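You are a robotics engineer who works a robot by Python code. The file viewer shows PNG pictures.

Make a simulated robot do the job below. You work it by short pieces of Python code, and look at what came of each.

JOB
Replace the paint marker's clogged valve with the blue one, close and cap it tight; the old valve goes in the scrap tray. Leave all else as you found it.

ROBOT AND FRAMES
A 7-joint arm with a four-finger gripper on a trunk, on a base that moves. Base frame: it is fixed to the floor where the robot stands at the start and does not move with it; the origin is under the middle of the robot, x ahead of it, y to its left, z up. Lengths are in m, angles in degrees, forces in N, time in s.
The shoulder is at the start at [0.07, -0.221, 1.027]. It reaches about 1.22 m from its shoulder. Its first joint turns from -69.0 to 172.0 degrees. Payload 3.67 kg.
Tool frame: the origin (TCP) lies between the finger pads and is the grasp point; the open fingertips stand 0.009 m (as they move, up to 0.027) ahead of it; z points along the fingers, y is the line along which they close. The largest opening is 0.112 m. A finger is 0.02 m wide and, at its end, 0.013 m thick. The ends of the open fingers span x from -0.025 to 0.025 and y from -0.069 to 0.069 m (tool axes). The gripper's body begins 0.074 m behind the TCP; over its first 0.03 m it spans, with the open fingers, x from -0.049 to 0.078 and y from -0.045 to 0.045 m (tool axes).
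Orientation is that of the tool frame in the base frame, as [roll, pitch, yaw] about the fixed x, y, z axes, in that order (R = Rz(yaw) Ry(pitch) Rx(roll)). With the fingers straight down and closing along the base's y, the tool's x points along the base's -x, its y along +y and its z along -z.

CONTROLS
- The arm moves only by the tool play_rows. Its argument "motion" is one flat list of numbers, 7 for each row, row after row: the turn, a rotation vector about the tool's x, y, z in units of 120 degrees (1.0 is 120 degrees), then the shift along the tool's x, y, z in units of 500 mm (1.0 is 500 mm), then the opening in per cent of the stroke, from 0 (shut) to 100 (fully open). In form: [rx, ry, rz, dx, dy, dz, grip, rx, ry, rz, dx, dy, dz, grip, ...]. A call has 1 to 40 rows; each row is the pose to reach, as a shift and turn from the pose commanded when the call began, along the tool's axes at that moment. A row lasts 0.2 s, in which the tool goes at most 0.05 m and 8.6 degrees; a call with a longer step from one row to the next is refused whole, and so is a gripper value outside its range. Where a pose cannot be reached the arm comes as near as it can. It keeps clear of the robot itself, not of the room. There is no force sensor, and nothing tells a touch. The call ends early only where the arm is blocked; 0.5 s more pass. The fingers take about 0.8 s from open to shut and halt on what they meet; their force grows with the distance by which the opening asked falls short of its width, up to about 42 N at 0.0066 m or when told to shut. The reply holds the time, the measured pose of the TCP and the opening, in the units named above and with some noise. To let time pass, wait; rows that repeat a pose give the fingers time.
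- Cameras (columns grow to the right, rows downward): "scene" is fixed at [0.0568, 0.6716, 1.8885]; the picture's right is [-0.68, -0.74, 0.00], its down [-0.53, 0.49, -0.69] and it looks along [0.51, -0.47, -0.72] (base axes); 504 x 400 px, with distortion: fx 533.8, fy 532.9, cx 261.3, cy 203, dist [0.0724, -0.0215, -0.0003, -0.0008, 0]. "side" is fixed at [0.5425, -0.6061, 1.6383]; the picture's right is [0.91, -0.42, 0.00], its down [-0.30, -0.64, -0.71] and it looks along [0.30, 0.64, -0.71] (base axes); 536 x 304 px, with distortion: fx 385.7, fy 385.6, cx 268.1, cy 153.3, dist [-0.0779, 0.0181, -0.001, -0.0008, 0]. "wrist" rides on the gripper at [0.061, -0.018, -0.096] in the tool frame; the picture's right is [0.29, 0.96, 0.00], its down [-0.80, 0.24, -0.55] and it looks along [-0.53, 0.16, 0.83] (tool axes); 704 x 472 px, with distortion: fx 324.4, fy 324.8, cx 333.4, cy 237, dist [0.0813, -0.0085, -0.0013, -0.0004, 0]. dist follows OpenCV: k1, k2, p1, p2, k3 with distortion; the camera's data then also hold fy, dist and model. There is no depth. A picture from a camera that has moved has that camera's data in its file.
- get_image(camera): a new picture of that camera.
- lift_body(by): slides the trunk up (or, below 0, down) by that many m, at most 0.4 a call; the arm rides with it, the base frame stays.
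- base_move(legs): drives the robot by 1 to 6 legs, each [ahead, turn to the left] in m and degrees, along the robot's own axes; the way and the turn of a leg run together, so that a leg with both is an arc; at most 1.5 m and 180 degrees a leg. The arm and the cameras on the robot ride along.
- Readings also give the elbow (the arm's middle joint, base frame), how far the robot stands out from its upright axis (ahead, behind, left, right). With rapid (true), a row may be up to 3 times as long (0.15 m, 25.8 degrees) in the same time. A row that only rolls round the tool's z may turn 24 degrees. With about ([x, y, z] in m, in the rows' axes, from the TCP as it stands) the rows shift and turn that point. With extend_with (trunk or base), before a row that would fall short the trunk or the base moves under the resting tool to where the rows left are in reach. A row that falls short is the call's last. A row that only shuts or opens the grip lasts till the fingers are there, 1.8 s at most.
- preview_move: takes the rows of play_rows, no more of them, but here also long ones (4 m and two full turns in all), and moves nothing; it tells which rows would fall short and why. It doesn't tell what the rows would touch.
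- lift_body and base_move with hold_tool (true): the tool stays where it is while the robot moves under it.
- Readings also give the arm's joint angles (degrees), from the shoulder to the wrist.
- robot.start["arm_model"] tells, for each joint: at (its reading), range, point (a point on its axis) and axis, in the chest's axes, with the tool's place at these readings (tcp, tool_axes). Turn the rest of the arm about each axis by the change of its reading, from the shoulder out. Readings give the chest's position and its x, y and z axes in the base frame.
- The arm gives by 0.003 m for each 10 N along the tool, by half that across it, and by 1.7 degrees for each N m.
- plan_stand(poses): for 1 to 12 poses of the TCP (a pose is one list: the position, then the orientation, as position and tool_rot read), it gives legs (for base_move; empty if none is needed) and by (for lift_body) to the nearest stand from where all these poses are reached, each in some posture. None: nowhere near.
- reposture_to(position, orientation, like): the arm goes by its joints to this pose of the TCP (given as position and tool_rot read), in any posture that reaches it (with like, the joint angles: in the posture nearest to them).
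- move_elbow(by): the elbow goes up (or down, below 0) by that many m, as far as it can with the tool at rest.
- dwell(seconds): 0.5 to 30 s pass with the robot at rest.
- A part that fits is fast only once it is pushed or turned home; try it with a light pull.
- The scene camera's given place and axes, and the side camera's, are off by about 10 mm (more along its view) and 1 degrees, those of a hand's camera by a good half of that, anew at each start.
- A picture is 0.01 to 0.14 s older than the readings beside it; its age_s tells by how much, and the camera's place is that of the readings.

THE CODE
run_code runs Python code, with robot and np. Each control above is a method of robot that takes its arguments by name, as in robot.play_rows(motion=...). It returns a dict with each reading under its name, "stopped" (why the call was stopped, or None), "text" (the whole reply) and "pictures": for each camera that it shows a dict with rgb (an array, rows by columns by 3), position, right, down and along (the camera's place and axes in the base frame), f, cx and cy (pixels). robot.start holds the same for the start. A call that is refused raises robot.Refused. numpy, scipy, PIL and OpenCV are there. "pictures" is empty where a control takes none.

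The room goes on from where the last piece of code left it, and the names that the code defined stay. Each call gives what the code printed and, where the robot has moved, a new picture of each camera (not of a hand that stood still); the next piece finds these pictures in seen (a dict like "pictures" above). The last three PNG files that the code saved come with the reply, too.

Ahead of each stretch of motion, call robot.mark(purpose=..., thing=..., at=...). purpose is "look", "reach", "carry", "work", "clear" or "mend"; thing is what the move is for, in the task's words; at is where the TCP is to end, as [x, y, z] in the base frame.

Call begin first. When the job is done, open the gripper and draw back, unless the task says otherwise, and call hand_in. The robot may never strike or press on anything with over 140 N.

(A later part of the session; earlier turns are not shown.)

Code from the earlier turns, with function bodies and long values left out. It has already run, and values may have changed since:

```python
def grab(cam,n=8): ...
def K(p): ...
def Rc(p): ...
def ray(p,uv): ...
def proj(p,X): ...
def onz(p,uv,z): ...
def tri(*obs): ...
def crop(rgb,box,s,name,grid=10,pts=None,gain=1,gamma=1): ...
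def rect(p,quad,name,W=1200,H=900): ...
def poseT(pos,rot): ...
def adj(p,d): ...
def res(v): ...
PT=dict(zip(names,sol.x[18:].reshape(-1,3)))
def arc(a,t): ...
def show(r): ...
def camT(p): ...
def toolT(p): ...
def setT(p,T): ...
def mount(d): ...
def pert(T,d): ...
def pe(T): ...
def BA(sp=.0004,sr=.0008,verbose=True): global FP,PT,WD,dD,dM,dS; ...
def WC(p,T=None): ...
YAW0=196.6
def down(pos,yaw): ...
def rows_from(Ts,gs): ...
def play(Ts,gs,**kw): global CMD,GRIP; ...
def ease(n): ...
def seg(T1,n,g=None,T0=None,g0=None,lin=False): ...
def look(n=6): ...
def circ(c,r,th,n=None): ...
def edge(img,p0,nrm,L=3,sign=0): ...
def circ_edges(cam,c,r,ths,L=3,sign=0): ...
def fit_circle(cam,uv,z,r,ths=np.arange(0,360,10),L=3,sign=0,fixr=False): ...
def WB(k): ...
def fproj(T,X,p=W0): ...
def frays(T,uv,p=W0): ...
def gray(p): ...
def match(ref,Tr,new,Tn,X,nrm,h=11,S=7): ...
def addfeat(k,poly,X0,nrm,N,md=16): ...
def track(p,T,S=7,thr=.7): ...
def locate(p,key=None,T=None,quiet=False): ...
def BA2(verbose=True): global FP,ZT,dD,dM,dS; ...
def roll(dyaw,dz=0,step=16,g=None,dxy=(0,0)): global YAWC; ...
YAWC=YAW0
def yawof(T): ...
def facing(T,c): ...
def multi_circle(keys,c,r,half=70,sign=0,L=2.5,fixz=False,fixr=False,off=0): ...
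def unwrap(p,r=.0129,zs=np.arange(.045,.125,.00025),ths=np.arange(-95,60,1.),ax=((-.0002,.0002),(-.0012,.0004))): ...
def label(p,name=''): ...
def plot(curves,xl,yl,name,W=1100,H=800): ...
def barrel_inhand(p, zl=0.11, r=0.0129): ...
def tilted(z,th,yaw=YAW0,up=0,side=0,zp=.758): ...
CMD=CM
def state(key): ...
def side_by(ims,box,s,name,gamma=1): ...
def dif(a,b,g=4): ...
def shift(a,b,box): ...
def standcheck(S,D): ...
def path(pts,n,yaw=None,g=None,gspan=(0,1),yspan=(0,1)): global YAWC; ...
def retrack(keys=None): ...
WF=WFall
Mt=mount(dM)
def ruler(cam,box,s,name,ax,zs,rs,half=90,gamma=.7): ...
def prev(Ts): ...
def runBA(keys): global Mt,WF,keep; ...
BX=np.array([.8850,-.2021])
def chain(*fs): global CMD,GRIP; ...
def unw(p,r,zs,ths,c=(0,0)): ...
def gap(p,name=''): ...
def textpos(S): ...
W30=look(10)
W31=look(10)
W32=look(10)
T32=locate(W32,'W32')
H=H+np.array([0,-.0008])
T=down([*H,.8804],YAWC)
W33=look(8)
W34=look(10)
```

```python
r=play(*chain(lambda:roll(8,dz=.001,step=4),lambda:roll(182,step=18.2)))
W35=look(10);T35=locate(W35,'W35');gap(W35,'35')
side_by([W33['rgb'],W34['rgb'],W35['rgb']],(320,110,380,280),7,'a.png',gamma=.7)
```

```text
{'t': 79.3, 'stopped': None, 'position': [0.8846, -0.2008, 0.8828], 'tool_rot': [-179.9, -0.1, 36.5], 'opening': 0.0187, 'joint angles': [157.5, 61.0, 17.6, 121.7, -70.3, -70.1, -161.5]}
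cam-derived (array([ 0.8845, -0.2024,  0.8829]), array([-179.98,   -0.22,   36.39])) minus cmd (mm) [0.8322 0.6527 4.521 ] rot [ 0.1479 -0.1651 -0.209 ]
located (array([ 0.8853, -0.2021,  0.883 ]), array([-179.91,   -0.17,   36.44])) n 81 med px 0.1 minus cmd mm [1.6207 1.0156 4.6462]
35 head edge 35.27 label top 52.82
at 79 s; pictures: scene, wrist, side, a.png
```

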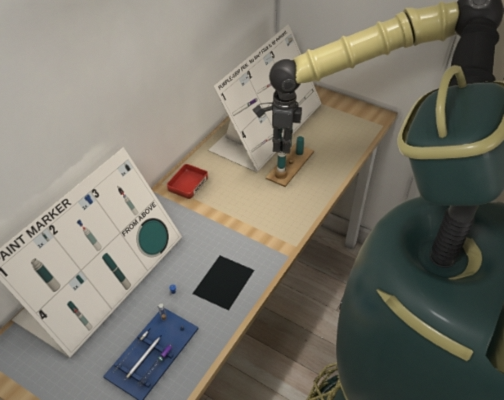

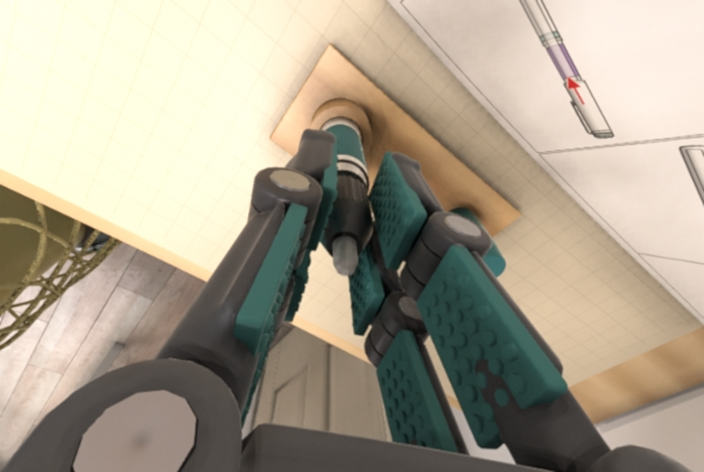

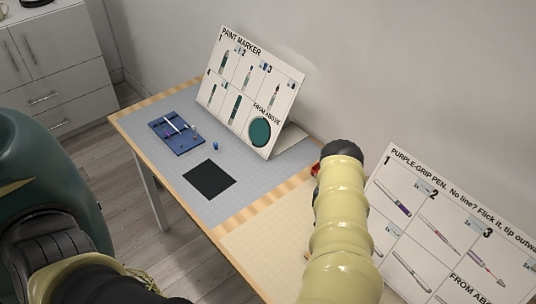

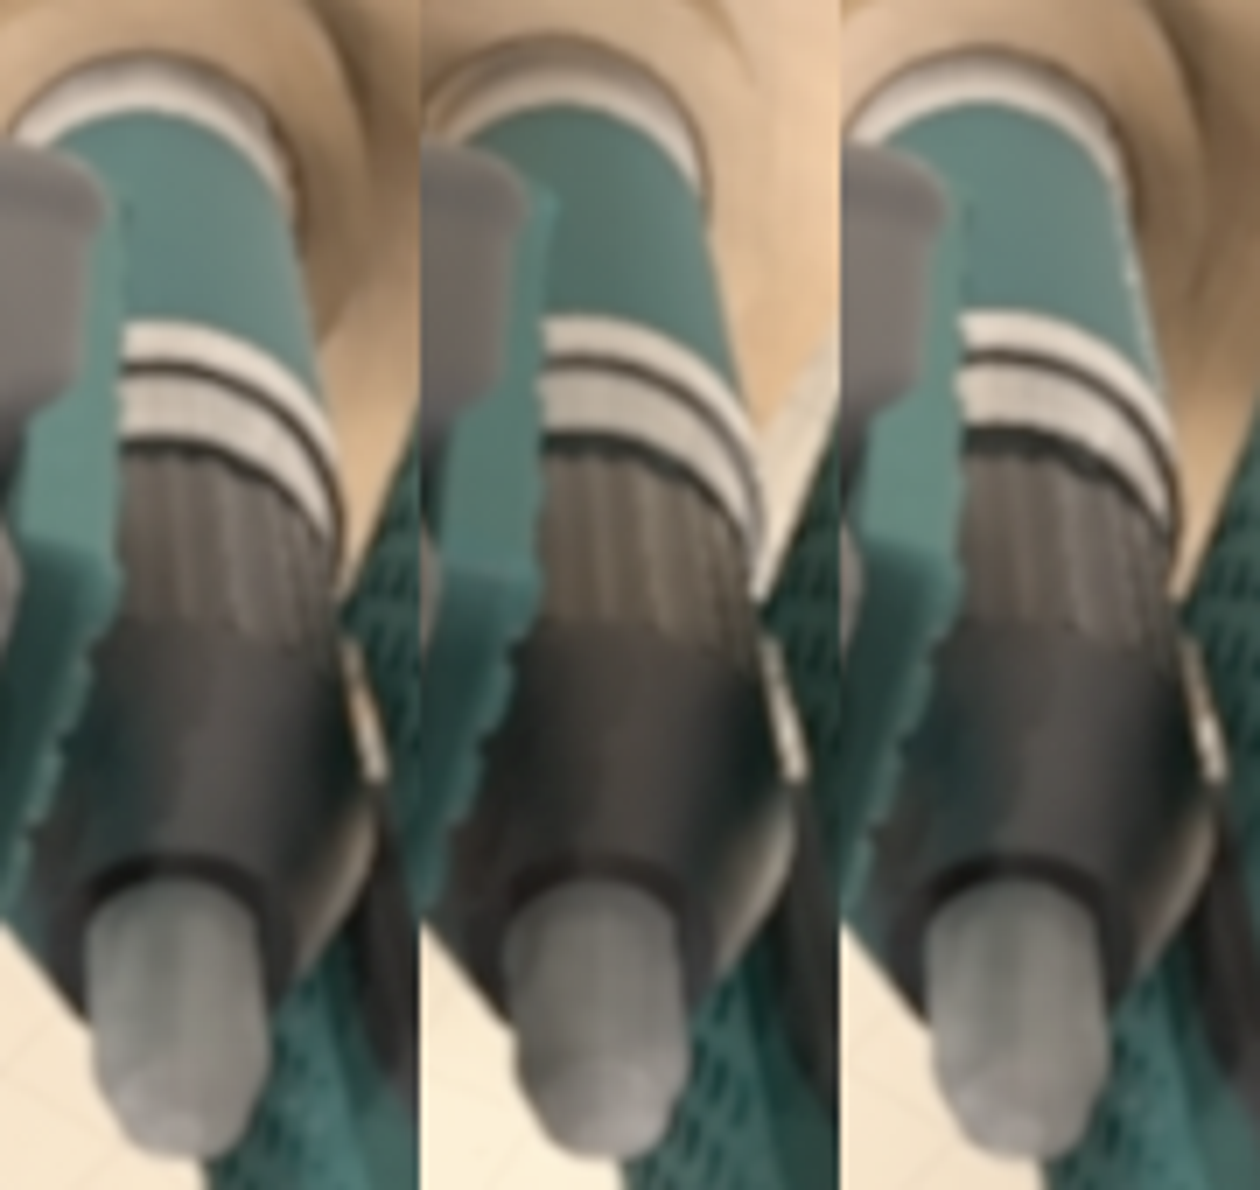

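```python
def gap(p,name=''):
    z2=np.arange(.026,.07,.0001);U=unw(p,.0105,z2,np.arange(-20,5,1.))[...,0].mean(1);g=np.gradient(U)
    i=np.argmax(U>(U[:20].mean()+U.max())/2);j=len(U)-1-np.argmax(U[::-1]>(U[-20:].mean()+U.max())/2)
    def pk(i,s):
        m=slice(max(i-20,0),i+20);w=np.maximum(s*g[m],0);w=np.maximum(w-.5*w.max(),0);return round(1000*(w@z2[m])/max(w.sum(),1e-9),2)
    print(name,'shoulder',pk(i,1),'label top',pk(j,-1));return pk(j,-1)
for k in('W23','W24','W25','W26','W28','W29','W30','W33','W34','W35'): gap(WF[k],k)
r=play(*seg(down([*H,.8865],YAWC),4))
W36=look(10);T36=locate(W36,'W36');gap(W36,'36')
side_by([W35['rgb'],W36['rgb']],(320,110,380,280),7,'a.png',gamma=.7)
```

```text
W23 shoulder 30.79 label top 48.99
W24 shoulder 30.86 label top 49.23
W25 shoulder 31.58 label top 50.14
W26 shoulder 32.32 label top 51.04
W28 shoulder 31.77 label top 50.12
W29 shoulder 33.16 label top 51.9
W30 shoulder 33.73 label top 52.38
W33 shoulder 33.69 label top 52.12
W34 shoulder 34.56 label top 53.07
W35 shoulder 35.48 label top 54.04
{'t': 80.3, 'stopped': None, 'position': [0.885, -0.2006, 0.8866], 'tool_rot': [179.8, -0.1, 36.6], 'opening': 0.0187, 'joint angles': [153.4, 65.8, 24.8, 121.9, -73.5, -75.7, -159.5]}
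cam-derived (array([ 0.8836, -0.2019,  0.8885]), array([179.84,  -0.03,  36.56])) minus cmd (mm) [-0.0993  1.2029  1.9863] rot [-0.1129 -0.1156 -0.0383]
located (array([ 0.8849, -0.2018,  0.8871]), array([179.9 ,  -0.07,  36.53])) n 81 med px 0.1 minus cmd mm [1.1856 1.3224 0.6498]
36 shoulder 35.53 label top 54.1
at 80 s; pictures: scene, wrist, side, a.png
```

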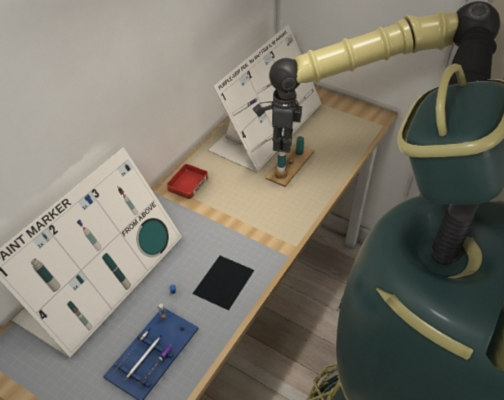

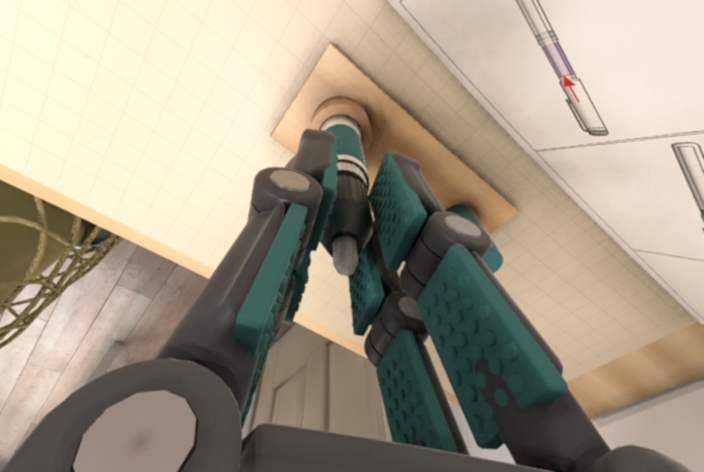

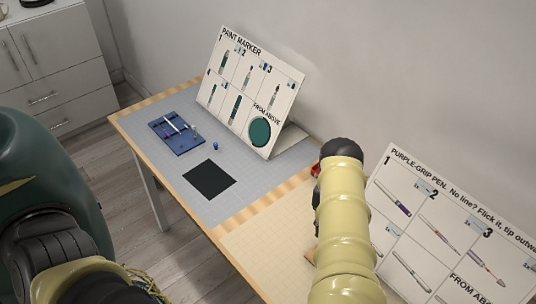

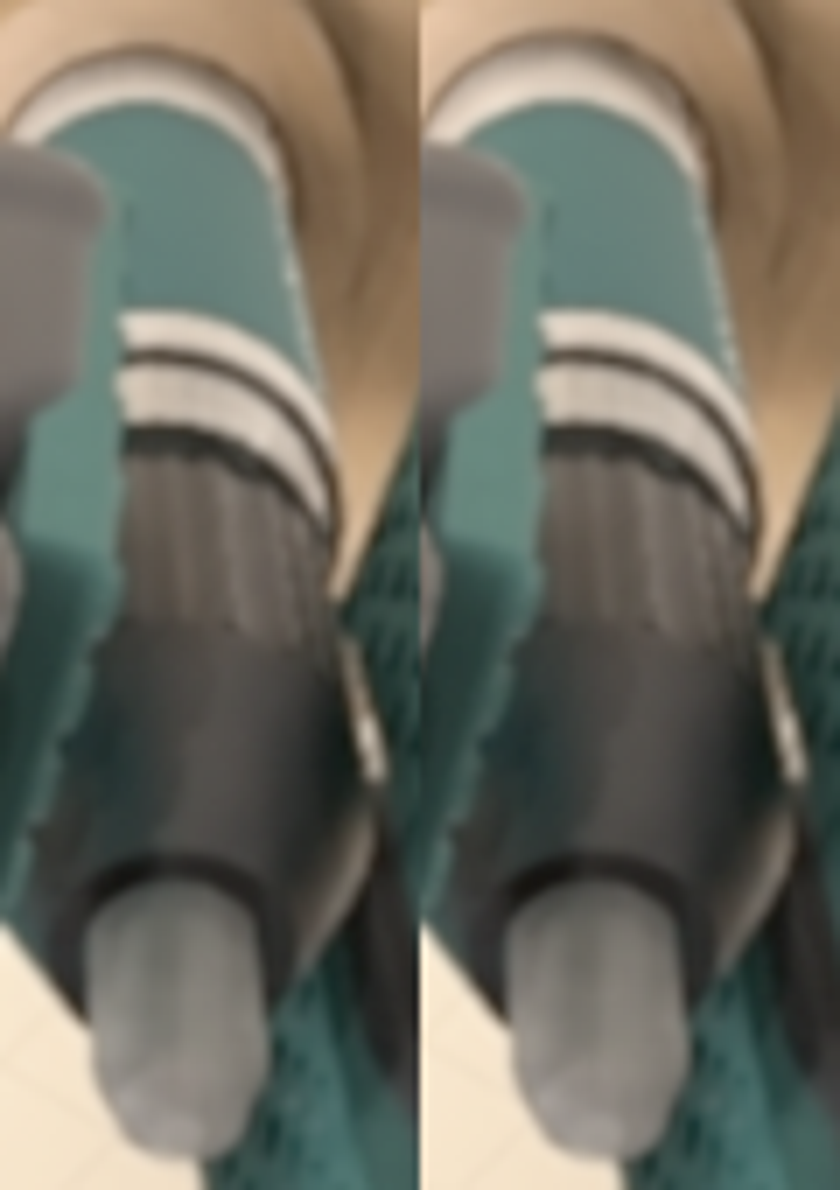

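```python
r=play(*chain(lambda:seg(down([*H,.8822],YAWC),2),lambda:([CMD.copy()],[31]),lambda:roll(-370,step=22),lambda:([CMD.copy()],[0])))
W37=look(8);T37=locate(W37,'W37');gap(W37,'37')
print(r['opening'])
if .0178<r['opening']<.0198:
    r=play(*chain(lambda:roll(8,dz=-.003,step=4),lambda:roll(172,step=19.2)))
    W38=look(10);T38=locate(W38,'W38');gap(W38,'38')
    side_by([W36['rgb'],W37['rgb'],W38['rgb']],(320,110,380,280),7,'a.png',gamma=.7)
```

```text
{'t': 85.4, 'stopped': None, 'position': [0.8851, -0.2, 0.8829], 'tool_rot': [-179.9, -0.1, 26.7], 'opening': 0.0187, 'joint angles': [156.6, 8.4, -19.0, 121.7, 0.4, -33.5, 148.8]}
cam-derived (array([ 0.885 , -0.2011,  0.8828]), array([179.98,  -0.15,  26.8 ])) minus cmd (mm) [1.3337 1.9726 0.609 ] rot [ 0.0493 -0.1432  0.2009]
located (array([ 0.8858, -0.2014,  0.8829]), array([-179.92,   -0.13,   26.73])) n 89 med px 0.1 minus cmd mm [2.1323 1.6644 0.707 ]
37 shoulder 35.53 label top 53.85
0.0187
{'t': 88.1, 'stopped': None, 'position': [0.883, -0.2007, 0.8821], 'tool_rot': [-179.6, 0.0, -153.4], 'opening': 0.0187, 'joint angles': [162.1, 45.9, 4.0, 121.8, -59.1, -55.4, 20.7]}
cam-derived (array([ 0.8841, -0.2018,  0.884 ]), array([-179.79,    0.08, -153.22])) minus cmd (mm) [0.398  1.3313 4.7759] rot [-0.1552 -0.1631  0.1762]
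located (array([ 0.8849, -0.2012,  0.8837]), array([-179.8 ,    0.05, -153.4 ])) n 78 med px 0.1 minus cmd mm [1.2086 1.9429 4.4611]
38 shoulder 36.97 label top 55.75
at 88 s; pictures: scene, wrist, side, a.png
```

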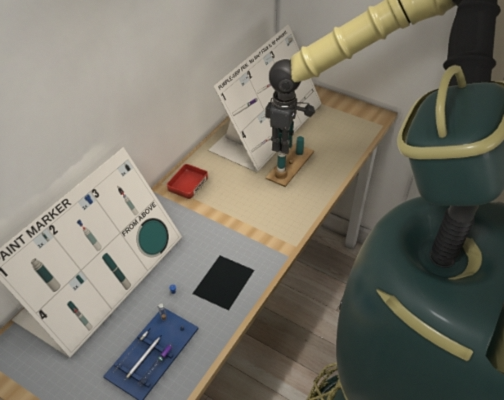

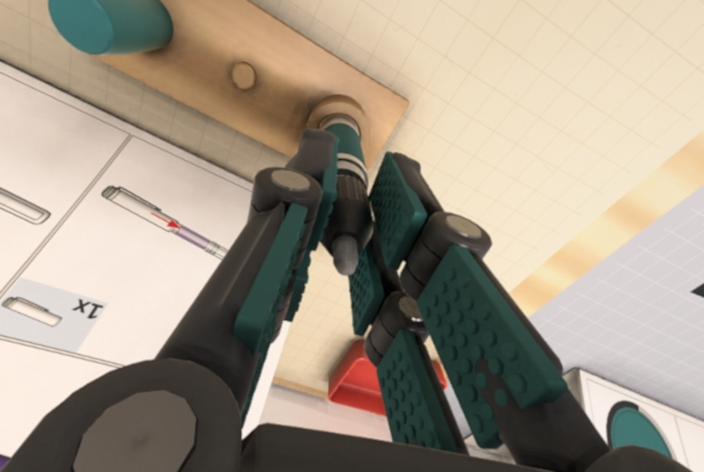

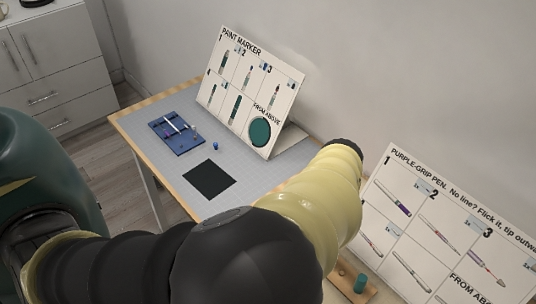

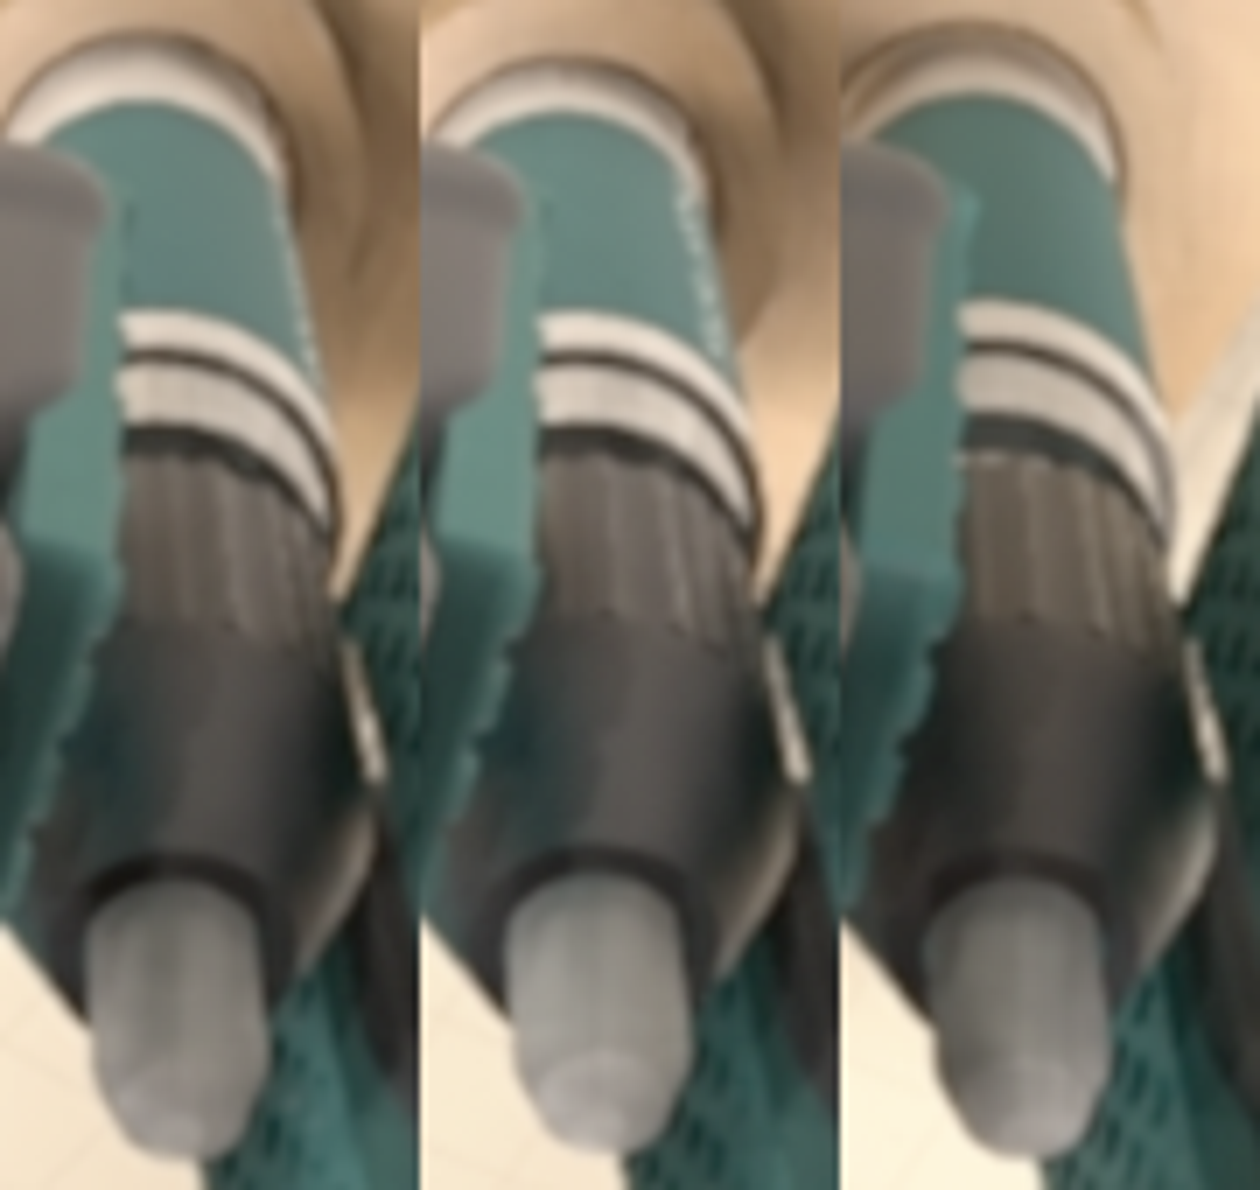

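```python
r=play(*seg(down([*H,.887],YAWC),4))
W39=look(10);T39=locate(W39,'W39');gap(W39,'39')
side_by([W38['rgb'],W39['rgb']],(320,110,380,280),7,'a.png',gamma=.7)
```

```text
{'t': 89.4, 'stopped': None, 'position': [0.885, -0.2019, 0.8861], 'tool_rot': [-180.0, 0.0, -153.3], 'opening': 0.0187, 'joint angles': [162.6, 45.9, 3.9, 121.7, -58.5, -55.8, 20.4]}
cam-derived (array([ 0.8857, -0.2011,  0.8892]), array([-179.89,    0.  , -153.22])) minus cmd (mm) [2.0053 2.0407 2.2325] rot [-0.0938 -0.052   0.185 ]
located (array([ 0.8853, -0.2017,  0.8878]), array([-179.86,    0.02, -153.34])) n 80 med px 0.09 minus cmd mm [1.6122 1.4214 0.7686]
39 shoulder 29.87 label top 59.61
at 89 s; pictures: scene, wrist, side, a.png
```

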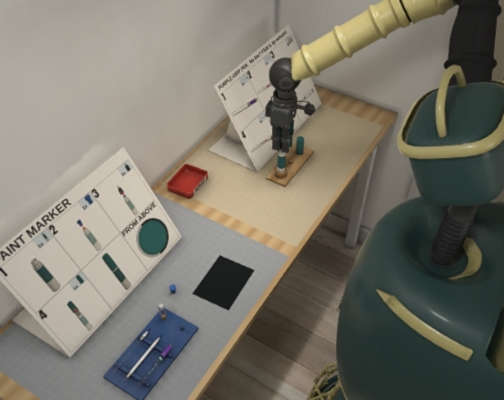

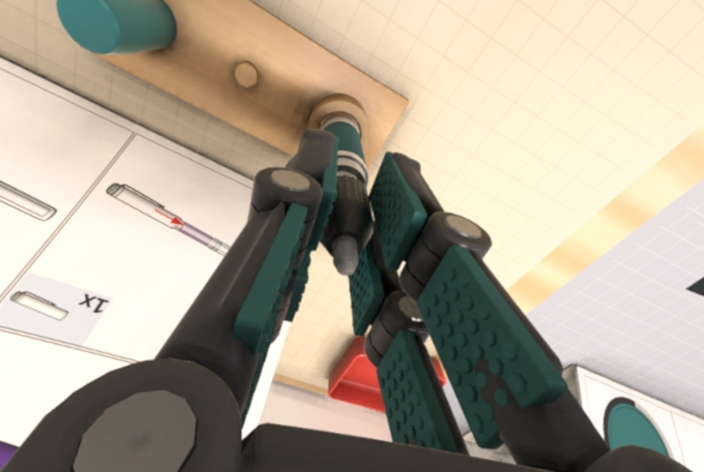

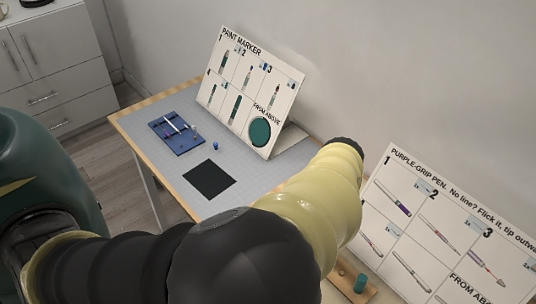

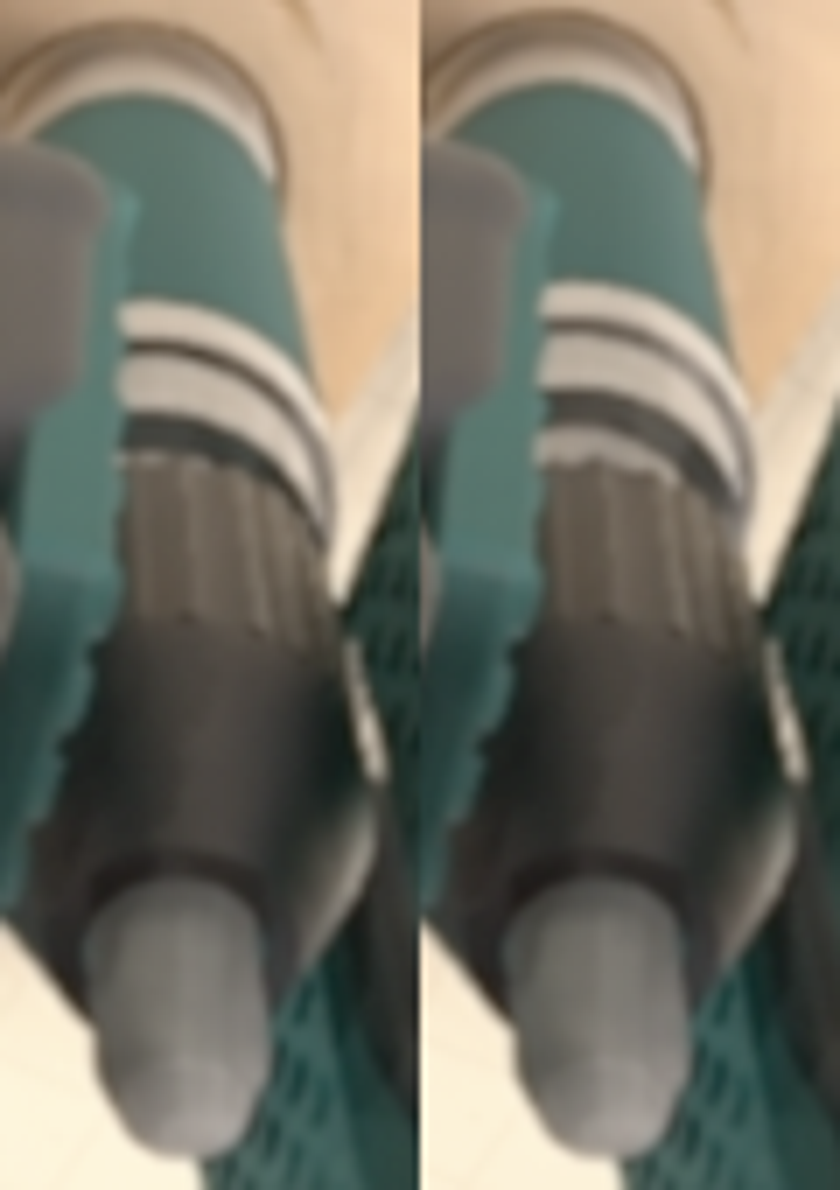

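```python
robot.mark(purpose="carry",thing="paint marker's nib head to the small peg",at=[.9013,-.2666,.7755])
r=play(*path([[*H,.900],[*H,.915]],6,yaw=YAW0,yspan=(.3,1)))
W40=look(10);T40=locate(W40,'W40')
crop(W40['rgb'],(300,90,390,200),9,'a.png',gamma=.7)
S40=grab('scene',12);crop(S40['rgb'],(268,125,298,180),18,'b.png')
```

```text
max step 0.006 max turn 2.4
{'t': 91.0, 'stopped': None, 'position': [0.8852, -0.2008, 0.9146], 'tool_rot': [179.9, 0.2, -163.5], 'opening': 0.0187, 'joint angles': [165.3, 44.1, 3.1, 121.0, -54.9, -56.8, 27.8]}
cam-derived (array([ 0.8855, -0.2035,  0.9153]), array([ 179.97,    0.16, -163.43])) minus cmd (mm) [ 1.8071 -0.3721  0.339 ] rot [ 0.0726 -0.1423 -0.0284]
located (array([ 0.8859, -0.2018,  0.9157]), array([ 179.93,    0.2 , -163.41])) n 90 med px 0.08 minus cmd mm [2.2472 1.2751 0.6649]
at 91 s; pictures: scene, wrist, side, a.png, b.png
```

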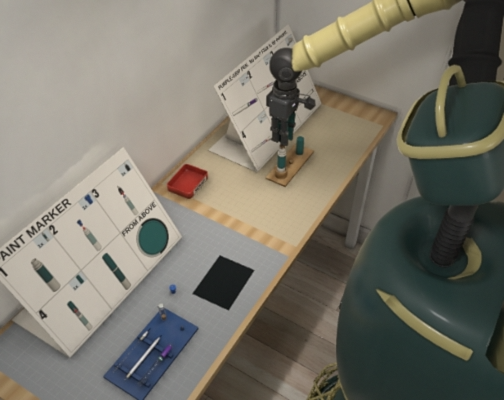

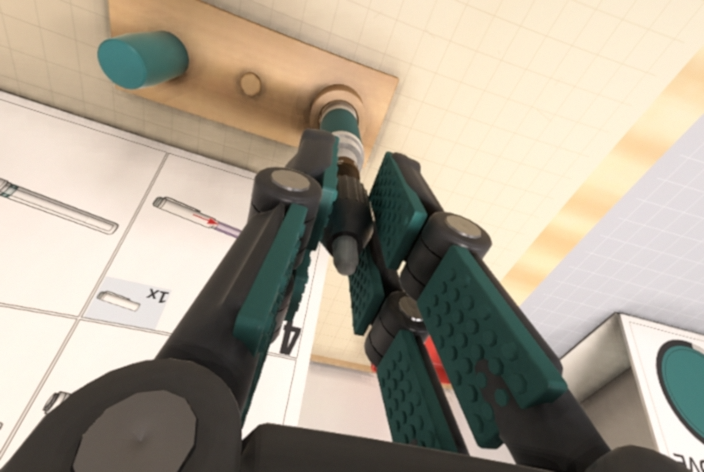

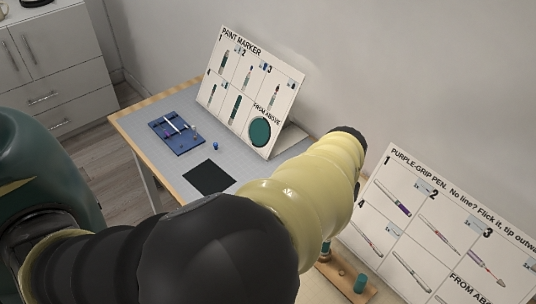

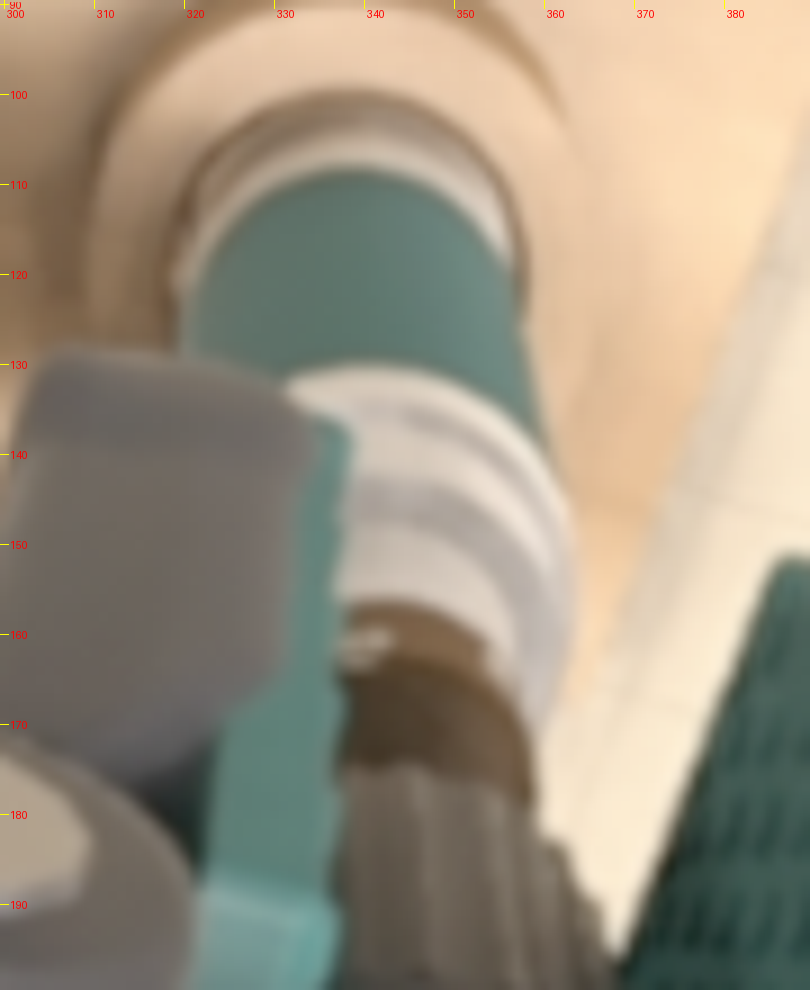

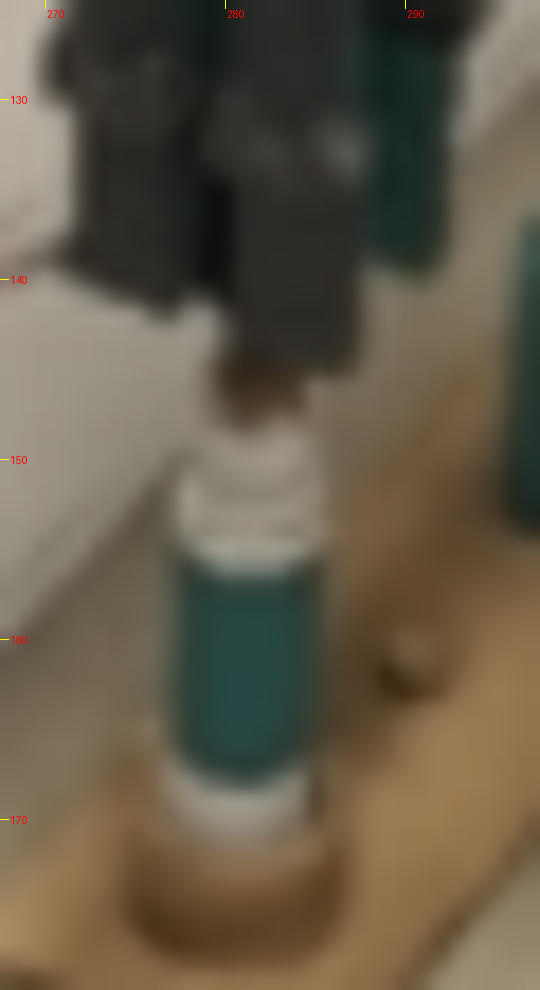

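```python
def onx(uv,x):
    d=frays(Mt,[uv])[0];return (Mt[:3,3]+d*(x-Mt[0,3])/d[0])*1000
crop(W40['rgb'],(130,110,360,400),4,'a.png',grid=20,gamma=.6)
for uv in[(290,180),(254,185),(322,190),(250,215),(205,285),(160,355),(300,135),(336,137)]: print(uv,onx(uv,.025))
ruler(WC(W40,T40),(300,90,390,200),9,'b.png',[.8855,-.2024],[.8342,.839,.848,.860,.866,.870],[.0124,.0124,.0106,.008,.008,.008],half=90)
```

```text
(290, 180) [ 25.     -22.0694 -19.4679]
(254, 185) [ 25.     -29.1423 -26.719 ]
(322, 190) [ 25.     -14.1629 -20.1639]
(250, 215) [ 25.     -27.4831 -38.7897]
(205, 285) [ 25.     -29.2731 -58.4286]
(160, 355) [ 25.     -30.1891 -69.3465]
(300, 135) [ 25.     -22.5753  15.5817]
(336, 137) [ 25.     -10.2563  25.1569]
at 91 s; pictures: a.png, b.png
```

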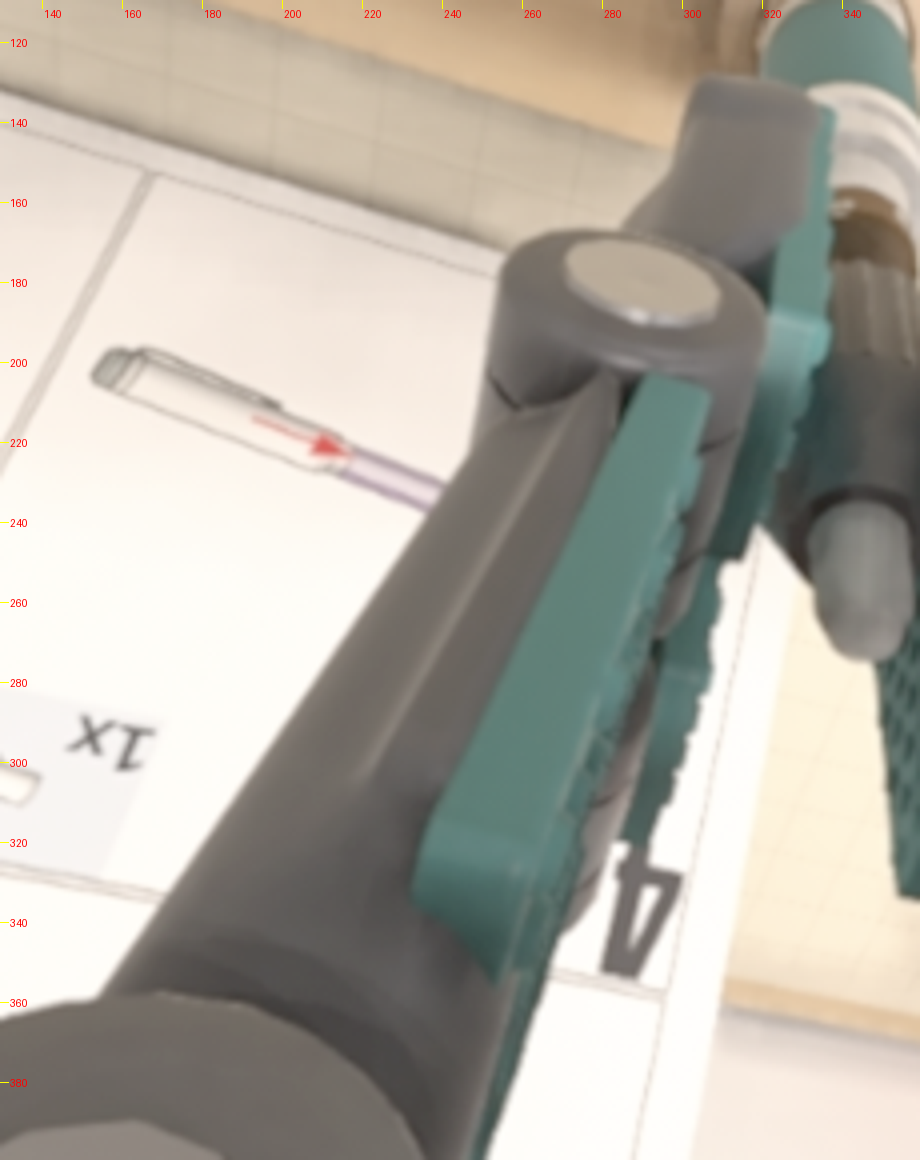

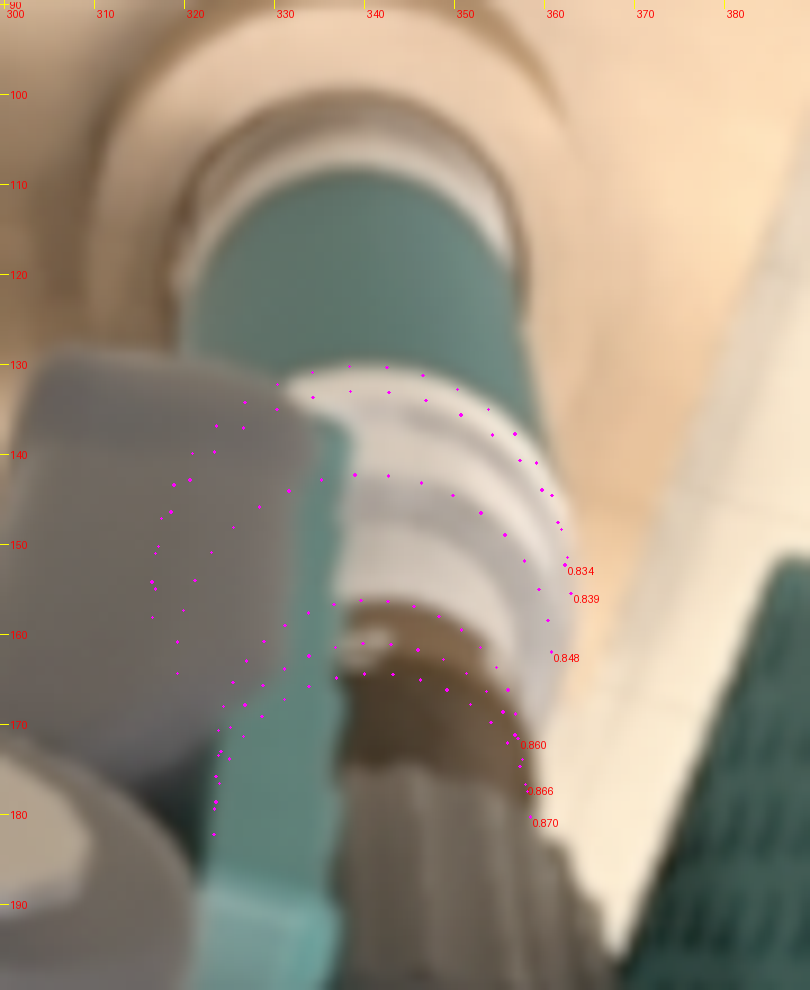

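```python
PG1=np.array([.9010,-.2666])
r=play(*path([[*PG1,.917],[*PG1,.885],[*PG1,.793]],9))
W41=look(10);T41=locate(W41,'W41');print('peg in tool',(np.linalg.inv(T41)@[*PT['peg1'],1])[:3]*1000)
crop(W41['rgb'],(300,110,400,220),9,'a.png',gamma=.7,pts=proj(WC(W41,T41),circ(PT['peg1'],.0061,np.radians(np.arange(0,360,15)))))
```

```text
max step 0.0263 max turn 0.0
{'t': 93.2, 'stopped': None, 'position': [0.9015, -0.2647, 0.7928], 'tool_rot': [180.0, 0.0, -163.3], 'opening': 0.0187, 'joint angles': [157.0, 49.3, -3.2, 119.2, -65.1, -48.1, 27.0]}
cam-derived (array([ 0.9009, -0.265 ,  0.7931]), array([ 179.99,    0.08, -163.33])) minus cmd (mm) [-0.0749  1.5517  0.1461] rot [ 0.0316 -0.0696  0.0706]
located (array([ 0.9009, -0.2649,  0.7929]), array([ 179.98,    0.04, -163.34])) n 50 med px 0.14 minus cmd mm [-0.1441  1.6622 -0.1287]
peg in tool [-1.4286 -0.8603 40.3556]
at 93 s; pictures: scene, wrist, side, a.png
```

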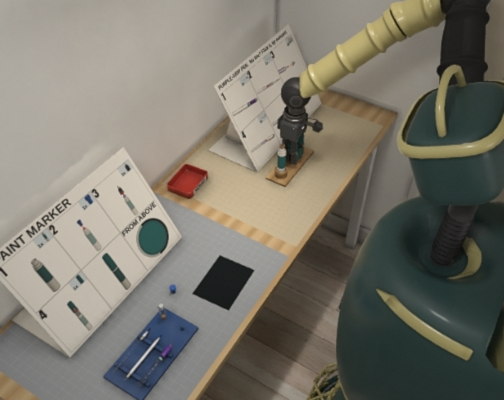

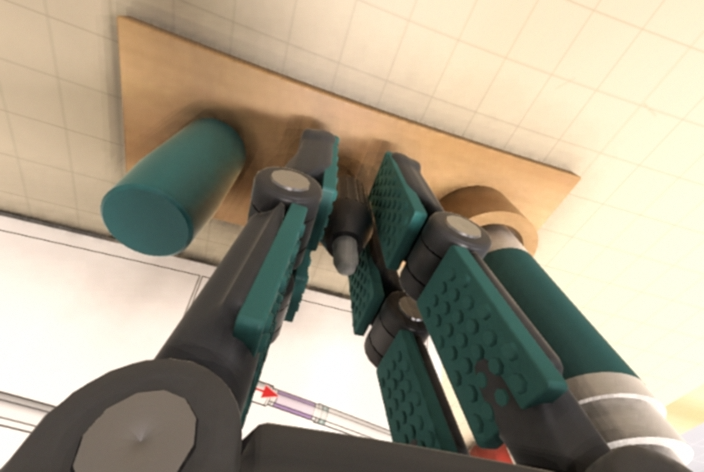

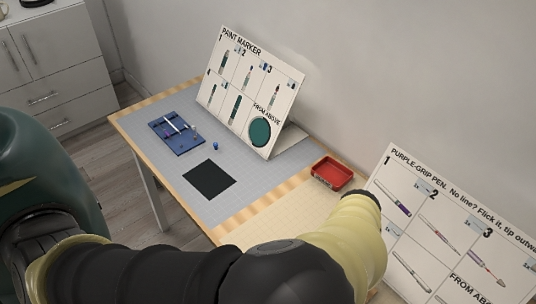

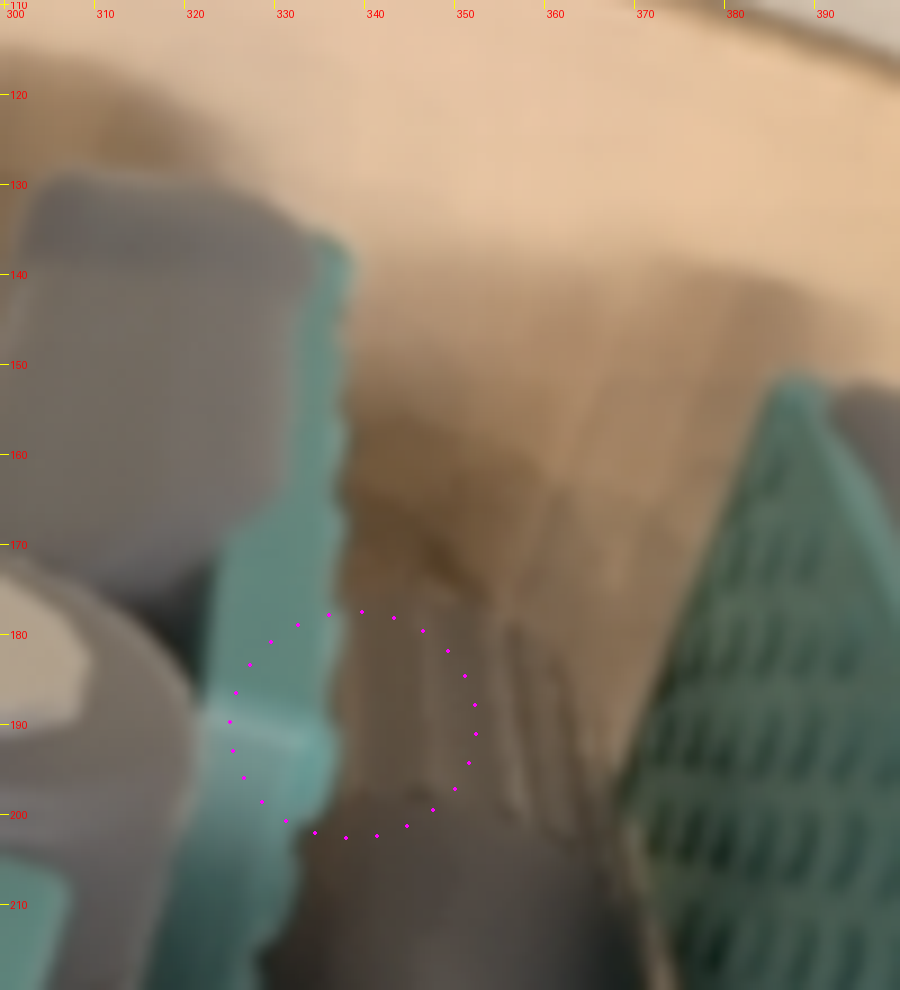

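```python
PG1=PG1+np.array([.0014,-.0004])
r=play(*path([[*PG1,.788],[*PG1,.7755]],5))
W42=look(10);T42=locate(W42,'W42');print('peg in tool',(np.linalg.inv(T42)@[*PT['peg1'],1])[:3]*1000)
crop(W42['rgb'],(300,110,400,280),6,'a.png',gamma=.7)
```

```text
max step 0.0046 max turn 0.0
{'t': 94.6, 'stopped': None, 'position': [0.9028, -0.2655, 0.7769], 'tool_rot': [-179.9, 0.0, -163.3], 'opening': 0.0187, 'joint angles': [155.0, 49.6, -2.9, 118.8, -66.3, -47.0, 27.6]}
cam-derived (array([ 0.9019, -0.2664,  0.7768]), array([ 179.94,    0.02, -163.28])) minus cmd (mm) [-0.5137  0.5566  1.3075] rot [ 0.0662 -0.0052  0.1214]
located (array([ 0.9027, -0.2664,  0.7776]), array([-179.97,   -0.02, -163.32])) n 37 med px 0.13 minus cmd mm [0.2663 0.5611 2.1486]
peg in tool [-0.1627  1.1249 25.1316]
at 95 s; pictures: scene, wrist, side, a.png
```

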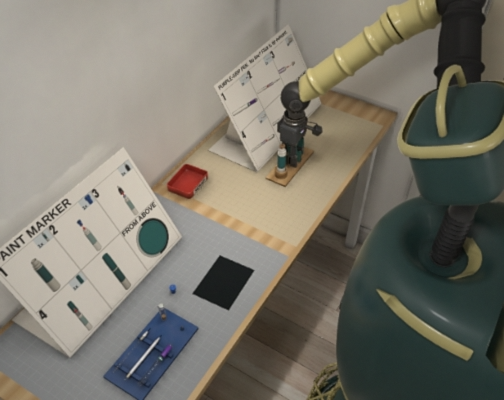

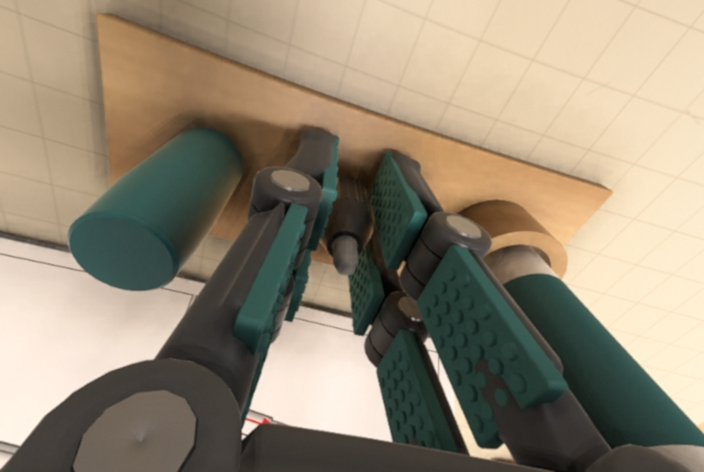

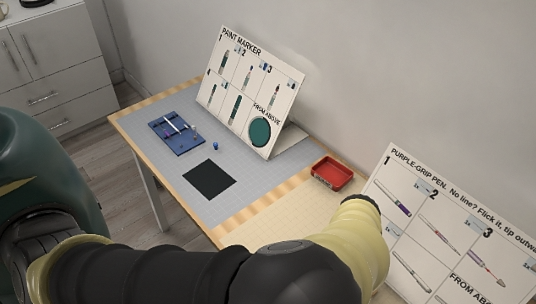

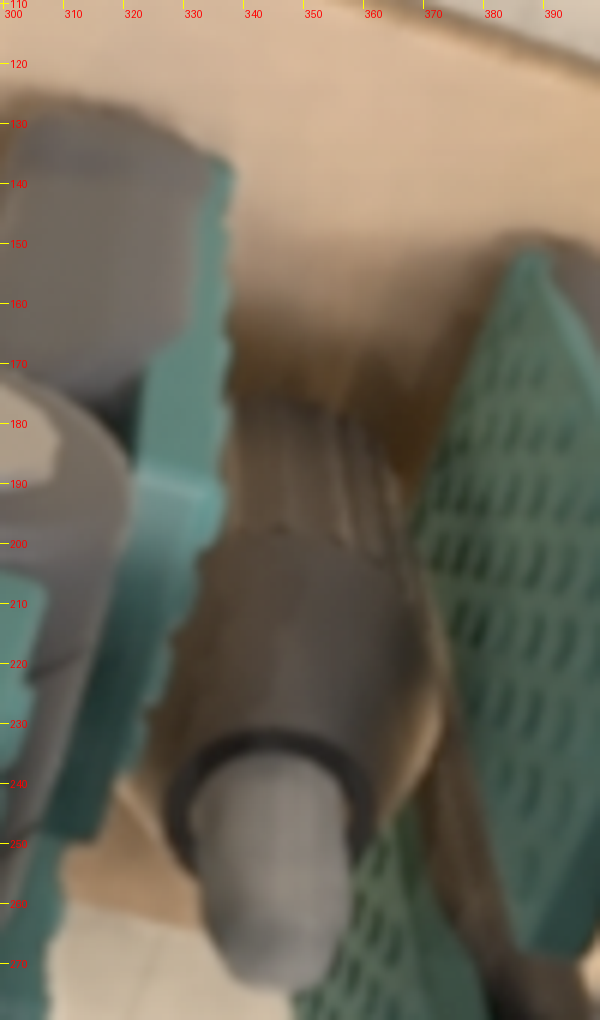

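```python
HEADPOSE=CMD.copy()
robot.mark(purpose="clear",thing="paint marker's nib head on its peg",at=[*PG1,.85])
r=play([down([*PG1,.7765],YAWC)],[24.5])
HV=np.array([.8842,-.2036])
robot.mark(purpose="reach",thing="old valve",at=[*HV,.888])
r=play(*path([[*PG1,.87],[*PG1,.925],[*(HV*.8+PG1*.2),.928],[*HV,.915]],11))
W43=look(10);T43=locate(W43,'W43')
print(multi_circle(['W43'],[*BX,.835],.0126,half=50,sign=-1,fixz=True,fixr=True)[:3])
ruler(WC(W43,T43),(300,90,390,220),8,'a.png',[.8855,-.2024],[.8342,.848,.860,.8685,.875],[.0124,.0106,.008,.008,.002],half=180)
S43=grab('scene',12);crop(S43['rgb'],(268,125,308,180),18,'b.png')
```

```text
{'t': 95.3, 'stopped': None, 'position': [0.903, -0.2659, 0.7764], 'tool_rot': [-179.9, -0.1, -163.3], 'opening': 0.0275, 'joint angles': [155.0, 49.6, -2.9, 118.8, -66.3, -47.0, 27.5]}
max step 0.025 max turn 0.0
{'t': 97.9, 'stopped': None, 'position': [0.8858, -0.1984, 0.9167], 'tool_rot': [-179.9, -0.1, -163.3], 'opening': 0.0275, 'joint angles': [164.9, 44.1, 3.6, 120.8, -54.9, -57.4, 28.0]}
cam-derived (array([ 0.8857, -0.2008,  0.9162]), array([-179.82,   -0.11, -163.36])) minus cmd (mm) [1.5453 2.8186 1.1885] rot [-0.2075  0.0508  0.0355]
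located (array([ 0.8864, -0.2006,  0.9162]), array([-179.81,   -0.11, -163.32])) n 91 med px 0.1 minus cmd mm [2.1987 2.988  1.2475]
(array([ 0.8852, -0.2019,  0.835 ]), np.float64(0.012599956561769555), np.float64(0.00021837344832745709))
at 98 s; pictures: scene, wrist, side, a.png, b.png
```

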